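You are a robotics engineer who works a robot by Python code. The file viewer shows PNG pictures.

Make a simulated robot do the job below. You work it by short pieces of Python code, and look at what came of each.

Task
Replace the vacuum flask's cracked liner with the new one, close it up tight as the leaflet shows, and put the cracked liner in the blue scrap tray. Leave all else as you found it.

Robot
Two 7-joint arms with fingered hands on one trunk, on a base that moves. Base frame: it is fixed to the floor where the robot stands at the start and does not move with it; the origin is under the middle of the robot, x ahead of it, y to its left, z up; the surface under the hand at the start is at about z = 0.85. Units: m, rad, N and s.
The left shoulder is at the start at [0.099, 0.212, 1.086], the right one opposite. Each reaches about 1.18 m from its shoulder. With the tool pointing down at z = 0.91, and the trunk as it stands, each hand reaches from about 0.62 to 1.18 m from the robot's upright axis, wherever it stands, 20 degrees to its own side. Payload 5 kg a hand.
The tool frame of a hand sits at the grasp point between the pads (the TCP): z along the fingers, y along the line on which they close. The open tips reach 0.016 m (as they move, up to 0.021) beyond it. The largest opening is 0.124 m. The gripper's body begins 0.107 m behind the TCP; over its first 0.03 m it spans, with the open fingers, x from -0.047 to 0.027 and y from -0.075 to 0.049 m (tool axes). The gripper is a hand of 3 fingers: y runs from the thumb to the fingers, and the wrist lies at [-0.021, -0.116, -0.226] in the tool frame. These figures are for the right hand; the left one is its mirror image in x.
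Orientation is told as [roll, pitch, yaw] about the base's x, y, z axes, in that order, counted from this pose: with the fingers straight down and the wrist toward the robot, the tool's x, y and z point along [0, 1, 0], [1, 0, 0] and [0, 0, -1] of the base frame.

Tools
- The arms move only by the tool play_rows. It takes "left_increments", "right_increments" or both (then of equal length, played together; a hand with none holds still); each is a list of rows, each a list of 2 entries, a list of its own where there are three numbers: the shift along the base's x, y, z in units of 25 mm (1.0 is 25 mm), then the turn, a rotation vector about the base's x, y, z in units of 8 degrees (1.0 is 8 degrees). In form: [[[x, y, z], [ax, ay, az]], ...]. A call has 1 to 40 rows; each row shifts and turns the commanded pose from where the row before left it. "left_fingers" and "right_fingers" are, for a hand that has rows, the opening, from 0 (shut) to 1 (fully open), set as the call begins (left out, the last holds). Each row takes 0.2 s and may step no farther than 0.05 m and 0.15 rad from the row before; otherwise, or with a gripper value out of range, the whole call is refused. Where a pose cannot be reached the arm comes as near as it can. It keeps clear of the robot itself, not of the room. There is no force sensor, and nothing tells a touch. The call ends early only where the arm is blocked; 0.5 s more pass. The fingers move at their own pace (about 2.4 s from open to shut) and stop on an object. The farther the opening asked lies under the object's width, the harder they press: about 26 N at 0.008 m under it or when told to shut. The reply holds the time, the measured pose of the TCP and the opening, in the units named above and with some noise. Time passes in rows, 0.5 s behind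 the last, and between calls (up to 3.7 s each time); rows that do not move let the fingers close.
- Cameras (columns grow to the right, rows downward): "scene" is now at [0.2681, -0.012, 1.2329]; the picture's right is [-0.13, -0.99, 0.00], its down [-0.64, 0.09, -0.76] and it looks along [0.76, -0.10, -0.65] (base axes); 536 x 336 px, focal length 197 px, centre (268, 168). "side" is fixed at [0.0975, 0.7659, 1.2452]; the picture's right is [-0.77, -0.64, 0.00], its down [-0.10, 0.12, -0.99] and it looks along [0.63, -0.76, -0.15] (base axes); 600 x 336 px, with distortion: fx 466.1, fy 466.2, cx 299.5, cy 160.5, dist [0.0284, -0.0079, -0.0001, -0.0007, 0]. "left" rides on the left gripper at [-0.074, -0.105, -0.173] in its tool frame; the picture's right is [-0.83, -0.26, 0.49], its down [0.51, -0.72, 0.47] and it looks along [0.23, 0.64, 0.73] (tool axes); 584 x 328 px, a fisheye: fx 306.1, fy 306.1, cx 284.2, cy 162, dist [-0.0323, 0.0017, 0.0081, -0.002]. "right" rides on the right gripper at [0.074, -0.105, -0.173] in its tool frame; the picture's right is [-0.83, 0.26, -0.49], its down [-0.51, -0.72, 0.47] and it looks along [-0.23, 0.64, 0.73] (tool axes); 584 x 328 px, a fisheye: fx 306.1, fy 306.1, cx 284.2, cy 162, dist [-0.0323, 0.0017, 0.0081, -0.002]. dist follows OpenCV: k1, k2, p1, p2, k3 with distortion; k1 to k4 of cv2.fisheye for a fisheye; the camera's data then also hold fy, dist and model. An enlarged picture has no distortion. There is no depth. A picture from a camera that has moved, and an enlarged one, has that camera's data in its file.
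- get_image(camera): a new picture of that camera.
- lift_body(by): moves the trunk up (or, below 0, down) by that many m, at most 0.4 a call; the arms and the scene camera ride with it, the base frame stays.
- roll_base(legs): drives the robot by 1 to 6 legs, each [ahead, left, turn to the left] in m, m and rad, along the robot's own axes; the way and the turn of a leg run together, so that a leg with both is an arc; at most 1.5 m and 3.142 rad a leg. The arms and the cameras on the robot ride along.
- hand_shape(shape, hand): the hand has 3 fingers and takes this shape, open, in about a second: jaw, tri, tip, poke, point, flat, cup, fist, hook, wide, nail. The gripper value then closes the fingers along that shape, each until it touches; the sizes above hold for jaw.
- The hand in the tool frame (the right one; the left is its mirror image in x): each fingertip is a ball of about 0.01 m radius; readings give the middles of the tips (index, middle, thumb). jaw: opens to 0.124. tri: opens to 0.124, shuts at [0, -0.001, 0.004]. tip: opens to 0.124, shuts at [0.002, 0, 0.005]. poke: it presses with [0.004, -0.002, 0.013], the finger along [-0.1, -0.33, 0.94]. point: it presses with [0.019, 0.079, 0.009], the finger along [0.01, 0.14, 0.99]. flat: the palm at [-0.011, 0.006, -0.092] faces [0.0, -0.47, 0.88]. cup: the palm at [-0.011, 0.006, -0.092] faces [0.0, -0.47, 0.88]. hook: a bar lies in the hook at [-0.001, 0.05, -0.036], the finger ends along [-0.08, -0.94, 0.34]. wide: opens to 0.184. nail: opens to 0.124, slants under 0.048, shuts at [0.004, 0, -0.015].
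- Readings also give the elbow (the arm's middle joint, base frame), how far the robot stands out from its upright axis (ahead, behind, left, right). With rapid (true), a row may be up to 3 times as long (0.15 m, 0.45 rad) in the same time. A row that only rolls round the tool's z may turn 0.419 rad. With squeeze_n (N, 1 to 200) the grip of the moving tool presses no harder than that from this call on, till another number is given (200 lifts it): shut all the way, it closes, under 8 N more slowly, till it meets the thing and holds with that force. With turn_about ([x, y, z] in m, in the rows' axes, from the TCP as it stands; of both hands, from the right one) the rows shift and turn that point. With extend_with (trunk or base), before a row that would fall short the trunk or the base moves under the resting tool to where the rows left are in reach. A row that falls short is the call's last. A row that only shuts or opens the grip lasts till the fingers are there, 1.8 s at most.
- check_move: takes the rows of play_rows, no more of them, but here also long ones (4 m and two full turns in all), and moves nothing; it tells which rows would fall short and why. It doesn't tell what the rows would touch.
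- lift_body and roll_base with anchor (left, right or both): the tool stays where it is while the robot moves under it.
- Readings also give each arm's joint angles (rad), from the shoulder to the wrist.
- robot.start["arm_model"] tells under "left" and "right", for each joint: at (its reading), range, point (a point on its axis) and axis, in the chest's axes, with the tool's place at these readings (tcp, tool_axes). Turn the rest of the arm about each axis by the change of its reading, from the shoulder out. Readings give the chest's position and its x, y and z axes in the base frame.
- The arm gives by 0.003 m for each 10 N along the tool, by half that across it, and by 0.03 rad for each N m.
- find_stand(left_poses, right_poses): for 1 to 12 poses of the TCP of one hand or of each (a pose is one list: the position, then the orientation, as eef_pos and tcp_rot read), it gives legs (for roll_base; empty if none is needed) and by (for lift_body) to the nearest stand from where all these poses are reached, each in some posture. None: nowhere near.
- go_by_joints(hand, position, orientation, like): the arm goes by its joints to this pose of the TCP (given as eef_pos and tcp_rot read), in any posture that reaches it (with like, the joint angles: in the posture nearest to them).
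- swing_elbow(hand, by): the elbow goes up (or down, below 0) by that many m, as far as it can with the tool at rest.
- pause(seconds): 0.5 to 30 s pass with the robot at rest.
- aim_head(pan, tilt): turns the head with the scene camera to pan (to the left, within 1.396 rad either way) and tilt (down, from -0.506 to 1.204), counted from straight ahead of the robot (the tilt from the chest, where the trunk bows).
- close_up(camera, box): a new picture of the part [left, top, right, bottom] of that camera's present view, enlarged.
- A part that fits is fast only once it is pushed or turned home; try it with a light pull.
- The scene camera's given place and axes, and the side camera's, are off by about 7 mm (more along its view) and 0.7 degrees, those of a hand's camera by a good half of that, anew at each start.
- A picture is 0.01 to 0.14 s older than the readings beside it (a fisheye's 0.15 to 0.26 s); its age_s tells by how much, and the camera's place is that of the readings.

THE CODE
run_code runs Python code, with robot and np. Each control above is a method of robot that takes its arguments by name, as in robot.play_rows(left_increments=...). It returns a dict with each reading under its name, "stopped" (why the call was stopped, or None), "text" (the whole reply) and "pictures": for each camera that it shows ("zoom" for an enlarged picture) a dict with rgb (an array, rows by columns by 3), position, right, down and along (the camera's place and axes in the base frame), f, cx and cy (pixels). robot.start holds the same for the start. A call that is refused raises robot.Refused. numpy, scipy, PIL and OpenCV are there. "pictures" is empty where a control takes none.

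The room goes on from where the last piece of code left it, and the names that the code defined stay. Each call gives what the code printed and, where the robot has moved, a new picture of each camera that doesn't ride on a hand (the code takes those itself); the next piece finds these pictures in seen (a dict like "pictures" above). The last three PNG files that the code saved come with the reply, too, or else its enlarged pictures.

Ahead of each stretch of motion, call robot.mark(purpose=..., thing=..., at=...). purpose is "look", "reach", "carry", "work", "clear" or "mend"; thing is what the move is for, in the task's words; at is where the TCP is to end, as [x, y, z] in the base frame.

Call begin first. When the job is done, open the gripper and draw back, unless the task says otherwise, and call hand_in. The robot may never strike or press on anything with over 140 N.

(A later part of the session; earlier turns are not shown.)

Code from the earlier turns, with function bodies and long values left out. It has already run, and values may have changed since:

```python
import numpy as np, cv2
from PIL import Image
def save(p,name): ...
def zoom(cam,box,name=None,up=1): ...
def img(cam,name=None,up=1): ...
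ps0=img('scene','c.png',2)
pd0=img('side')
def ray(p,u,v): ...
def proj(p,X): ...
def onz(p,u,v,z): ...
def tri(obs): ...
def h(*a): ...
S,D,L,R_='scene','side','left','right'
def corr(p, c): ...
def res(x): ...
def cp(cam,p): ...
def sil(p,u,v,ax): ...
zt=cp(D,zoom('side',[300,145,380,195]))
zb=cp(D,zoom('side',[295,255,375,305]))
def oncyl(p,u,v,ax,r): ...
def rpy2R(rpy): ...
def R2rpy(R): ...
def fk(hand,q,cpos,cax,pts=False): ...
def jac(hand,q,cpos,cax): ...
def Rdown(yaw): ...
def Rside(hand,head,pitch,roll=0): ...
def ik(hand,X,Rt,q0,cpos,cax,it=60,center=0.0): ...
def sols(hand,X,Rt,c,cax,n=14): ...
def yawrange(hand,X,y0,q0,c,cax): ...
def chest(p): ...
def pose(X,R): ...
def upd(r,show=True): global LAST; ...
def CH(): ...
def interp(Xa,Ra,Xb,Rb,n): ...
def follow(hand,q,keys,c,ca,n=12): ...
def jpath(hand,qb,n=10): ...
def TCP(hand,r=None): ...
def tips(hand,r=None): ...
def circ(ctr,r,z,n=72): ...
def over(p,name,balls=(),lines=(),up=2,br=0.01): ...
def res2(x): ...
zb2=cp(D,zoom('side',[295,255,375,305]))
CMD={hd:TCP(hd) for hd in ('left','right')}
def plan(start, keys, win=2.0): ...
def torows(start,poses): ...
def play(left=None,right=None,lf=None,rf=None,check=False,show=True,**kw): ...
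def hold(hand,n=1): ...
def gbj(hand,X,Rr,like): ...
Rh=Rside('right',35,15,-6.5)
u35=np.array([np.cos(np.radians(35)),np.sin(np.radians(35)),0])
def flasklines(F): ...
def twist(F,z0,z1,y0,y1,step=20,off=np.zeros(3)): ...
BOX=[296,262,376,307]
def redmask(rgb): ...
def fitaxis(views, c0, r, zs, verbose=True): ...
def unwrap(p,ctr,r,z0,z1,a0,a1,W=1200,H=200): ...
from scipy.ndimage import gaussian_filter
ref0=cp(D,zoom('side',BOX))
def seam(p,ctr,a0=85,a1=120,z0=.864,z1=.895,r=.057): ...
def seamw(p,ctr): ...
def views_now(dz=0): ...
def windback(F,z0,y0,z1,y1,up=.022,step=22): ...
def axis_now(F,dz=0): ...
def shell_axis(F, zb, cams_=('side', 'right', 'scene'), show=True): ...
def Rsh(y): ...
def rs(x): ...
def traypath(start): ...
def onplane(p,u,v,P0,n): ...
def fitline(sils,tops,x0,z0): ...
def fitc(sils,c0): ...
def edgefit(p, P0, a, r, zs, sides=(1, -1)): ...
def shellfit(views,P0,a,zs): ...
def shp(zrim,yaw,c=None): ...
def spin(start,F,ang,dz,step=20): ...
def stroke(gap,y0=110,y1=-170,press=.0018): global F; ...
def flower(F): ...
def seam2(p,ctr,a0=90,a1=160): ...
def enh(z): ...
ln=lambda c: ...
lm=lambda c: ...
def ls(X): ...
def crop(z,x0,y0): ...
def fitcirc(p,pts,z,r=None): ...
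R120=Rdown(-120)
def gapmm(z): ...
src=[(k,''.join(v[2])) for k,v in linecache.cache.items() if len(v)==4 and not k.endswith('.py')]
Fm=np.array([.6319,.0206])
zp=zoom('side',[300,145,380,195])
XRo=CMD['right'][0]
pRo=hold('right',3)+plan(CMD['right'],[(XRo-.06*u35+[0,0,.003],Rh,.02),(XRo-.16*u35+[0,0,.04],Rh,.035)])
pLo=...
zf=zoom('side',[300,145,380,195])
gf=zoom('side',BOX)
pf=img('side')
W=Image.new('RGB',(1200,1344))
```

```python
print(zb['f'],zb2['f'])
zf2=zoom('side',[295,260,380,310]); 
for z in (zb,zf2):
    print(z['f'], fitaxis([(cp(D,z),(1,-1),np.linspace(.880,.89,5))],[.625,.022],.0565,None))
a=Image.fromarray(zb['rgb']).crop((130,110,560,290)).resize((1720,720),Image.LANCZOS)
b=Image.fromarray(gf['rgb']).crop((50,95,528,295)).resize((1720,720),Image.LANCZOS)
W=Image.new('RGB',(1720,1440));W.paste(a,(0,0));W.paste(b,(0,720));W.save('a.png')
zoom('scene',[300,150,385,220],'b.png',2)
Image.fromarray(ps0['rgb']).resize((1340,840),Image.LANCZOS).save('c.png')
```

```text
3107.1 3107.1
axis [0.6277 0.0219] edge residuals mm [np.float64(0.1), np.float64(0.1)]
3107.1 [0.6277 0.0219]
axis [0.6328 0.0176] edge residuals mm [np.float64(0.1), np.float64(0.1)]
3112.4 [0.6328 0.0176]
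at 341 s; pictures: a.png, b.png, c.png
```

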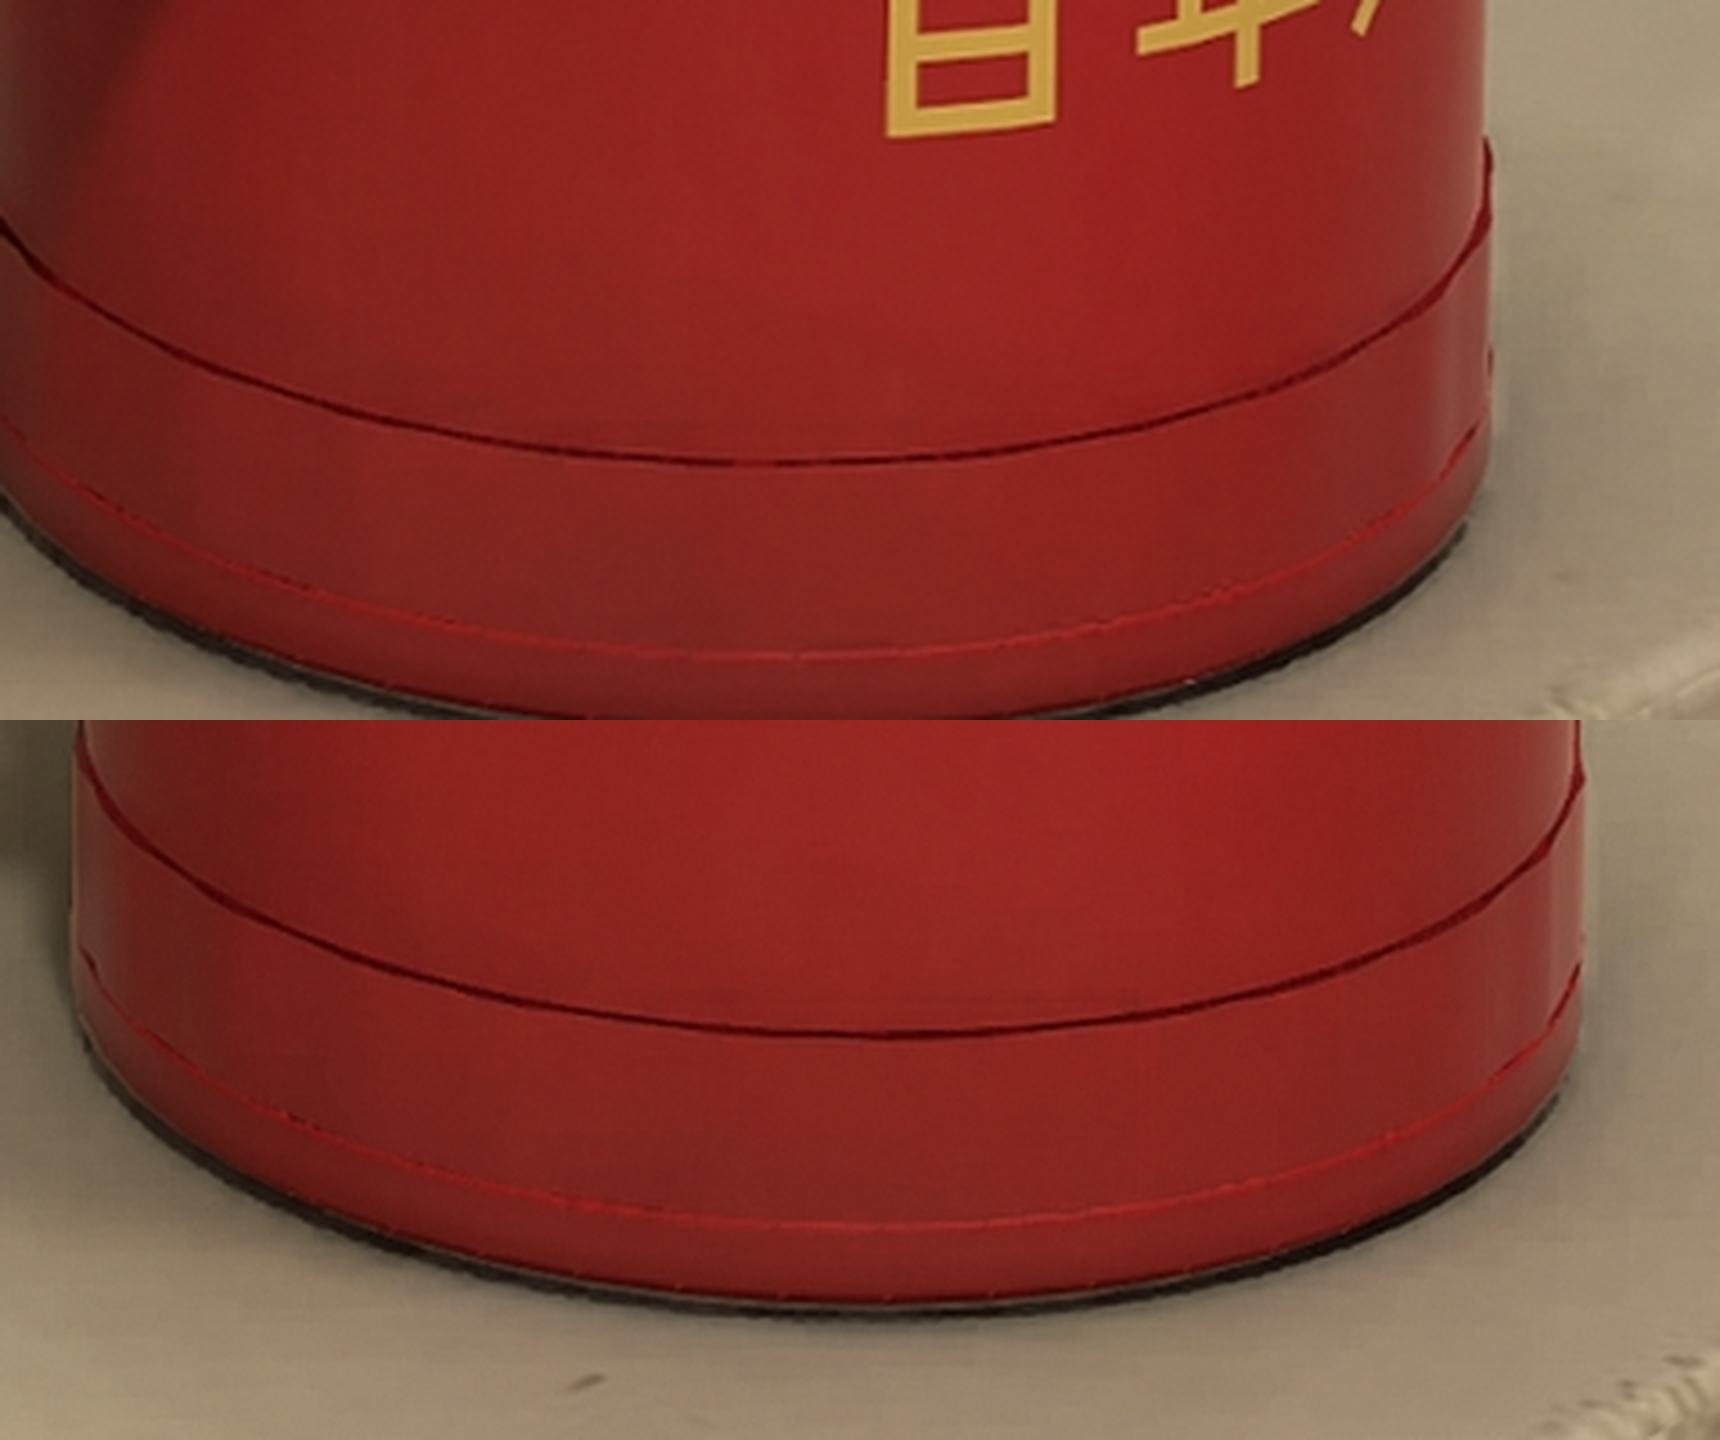

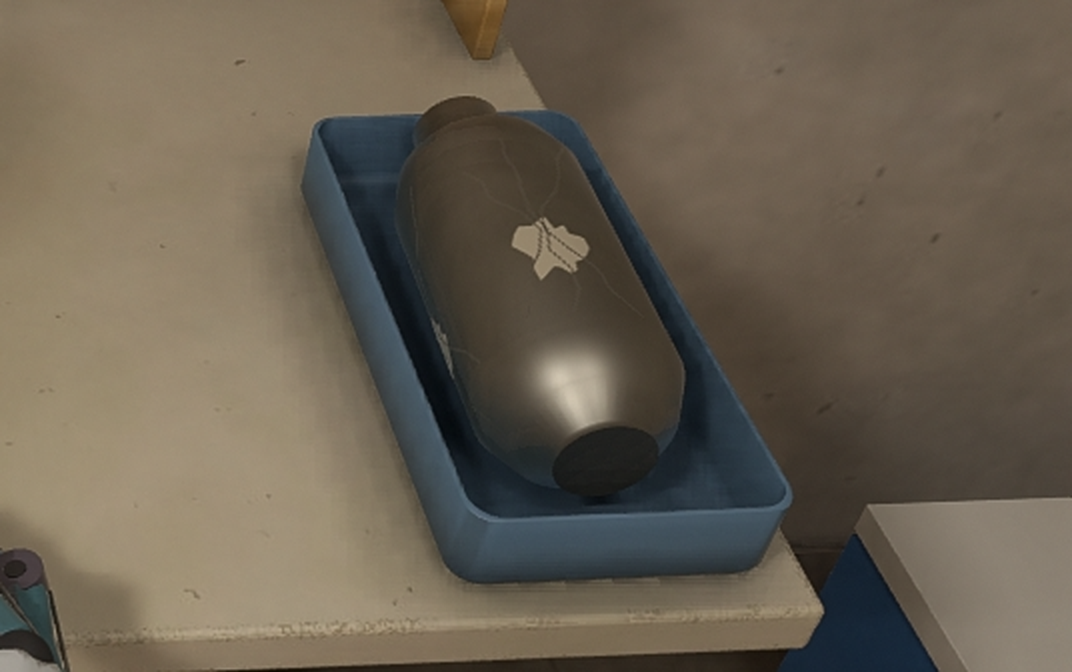

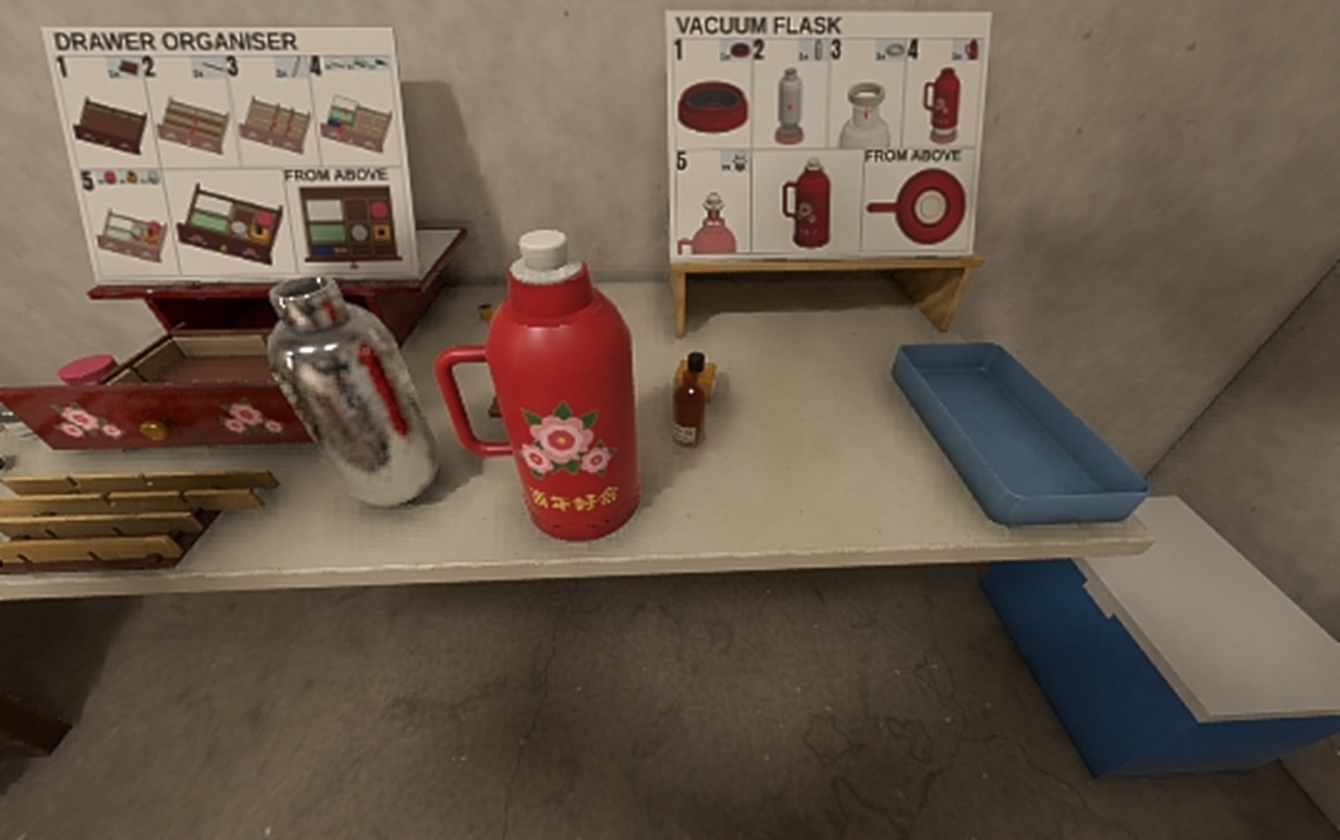

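```python
def meas(z,c0):
    p=cp(D,z); c=np.array(c0,float); d=c-p['position'][:2]; d/=np.linalg.norm(d); n=np.array([-d[1],d[0]])
    for it in range(4):
        c2=fitaxis([(p,(1,-1),np.linspace(.878,.888,5))],c,.0568,None,verbose=False); c=c+n*((c2-c)@n)
        a0=np.degrees(np.arctan2(-d[1],-d[0]))
        U=unwrap(p,c,.0575,.852,.862,a0-20,a0+20,W=200,H=201)[...,0].mean(1); U=U-gaussian_filter(U,25); zz=np.linspace(.862,.852,201)
        i=U[30:170].argmax()+30; w=np.clip(U[i-10:i+11],0,None); zl_=(zz[i-10:i+11]*w).sum()/w.sum()
        c=c+d*(zl_-.8572)/0.444
    U=unwrap(p,c,.0572,.866,.878,a0-40,a0+40,W=400,H=241)[...,0].mean(1); zz=np.linspace(.878,.866,241)
    dk=np.clip(np.interp(np.arange(241),[30,210],[U[:60].mean(),U[-60:].mean()])-U,0,None); i=dk.argmax(); s_=slice(i-16,i+17)
    zc_=(zz[s_]*dk[s_]).sum()/dk[s_].sum(); area=(dk[s_]/U[:60].mean()).sum()*.05
    V=unwrap(p,c,.057,.885,.900,a0-40,a0+70,W=1100,H=301)[...,1]; m=V>100; zz=np.linspace(.900,.885,301)
    cols=np.where(m.any(0))[0]; cs_=cols[0]+np.arange(15,80)
    zg=np.median([zz[np.where(m[:,k])[0].max()] for k in cs_ if m[:,k].any()])
    return c.round(4),'line',round(zl_,5),'seam',round(zc_,5),round(area,3),'glyph',round(zg,5),'at deg',round(a0-40+cols[0]/10,1)
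print(meas(zb,[.622,.026])); print(meas(zf2,[.632,.02])); print(meas(gf,[.632,.02]))
```

```text
(array([0.6281, 0.0214]), 'line', np.float64(0.8572), 'seam', np.float64(0.87183), np.float64(0.222), 'glyph', np.float64(0.8963), 'at deg', np.float64(137.3))
(array([0.6299, 0.0218]), 'line', np.float64(0.8572), 'seam', np.float64(0.87175), np.float64(0.299), 'glyph', np.float64(0.89605), 'at deg', np.float64(114.4))
(array([0.6298, 0.0218]), 'line', np.float64(0.8572), 'seam', np.float64(0.87176), np.float64(0.305), 'glyph', np.float64(0.89605), 'at deg', np.float64(114.5))
at 341 s; pictures: none, as the robot has not moved
```

Request:
hand_in()

```text
Handed in.
```

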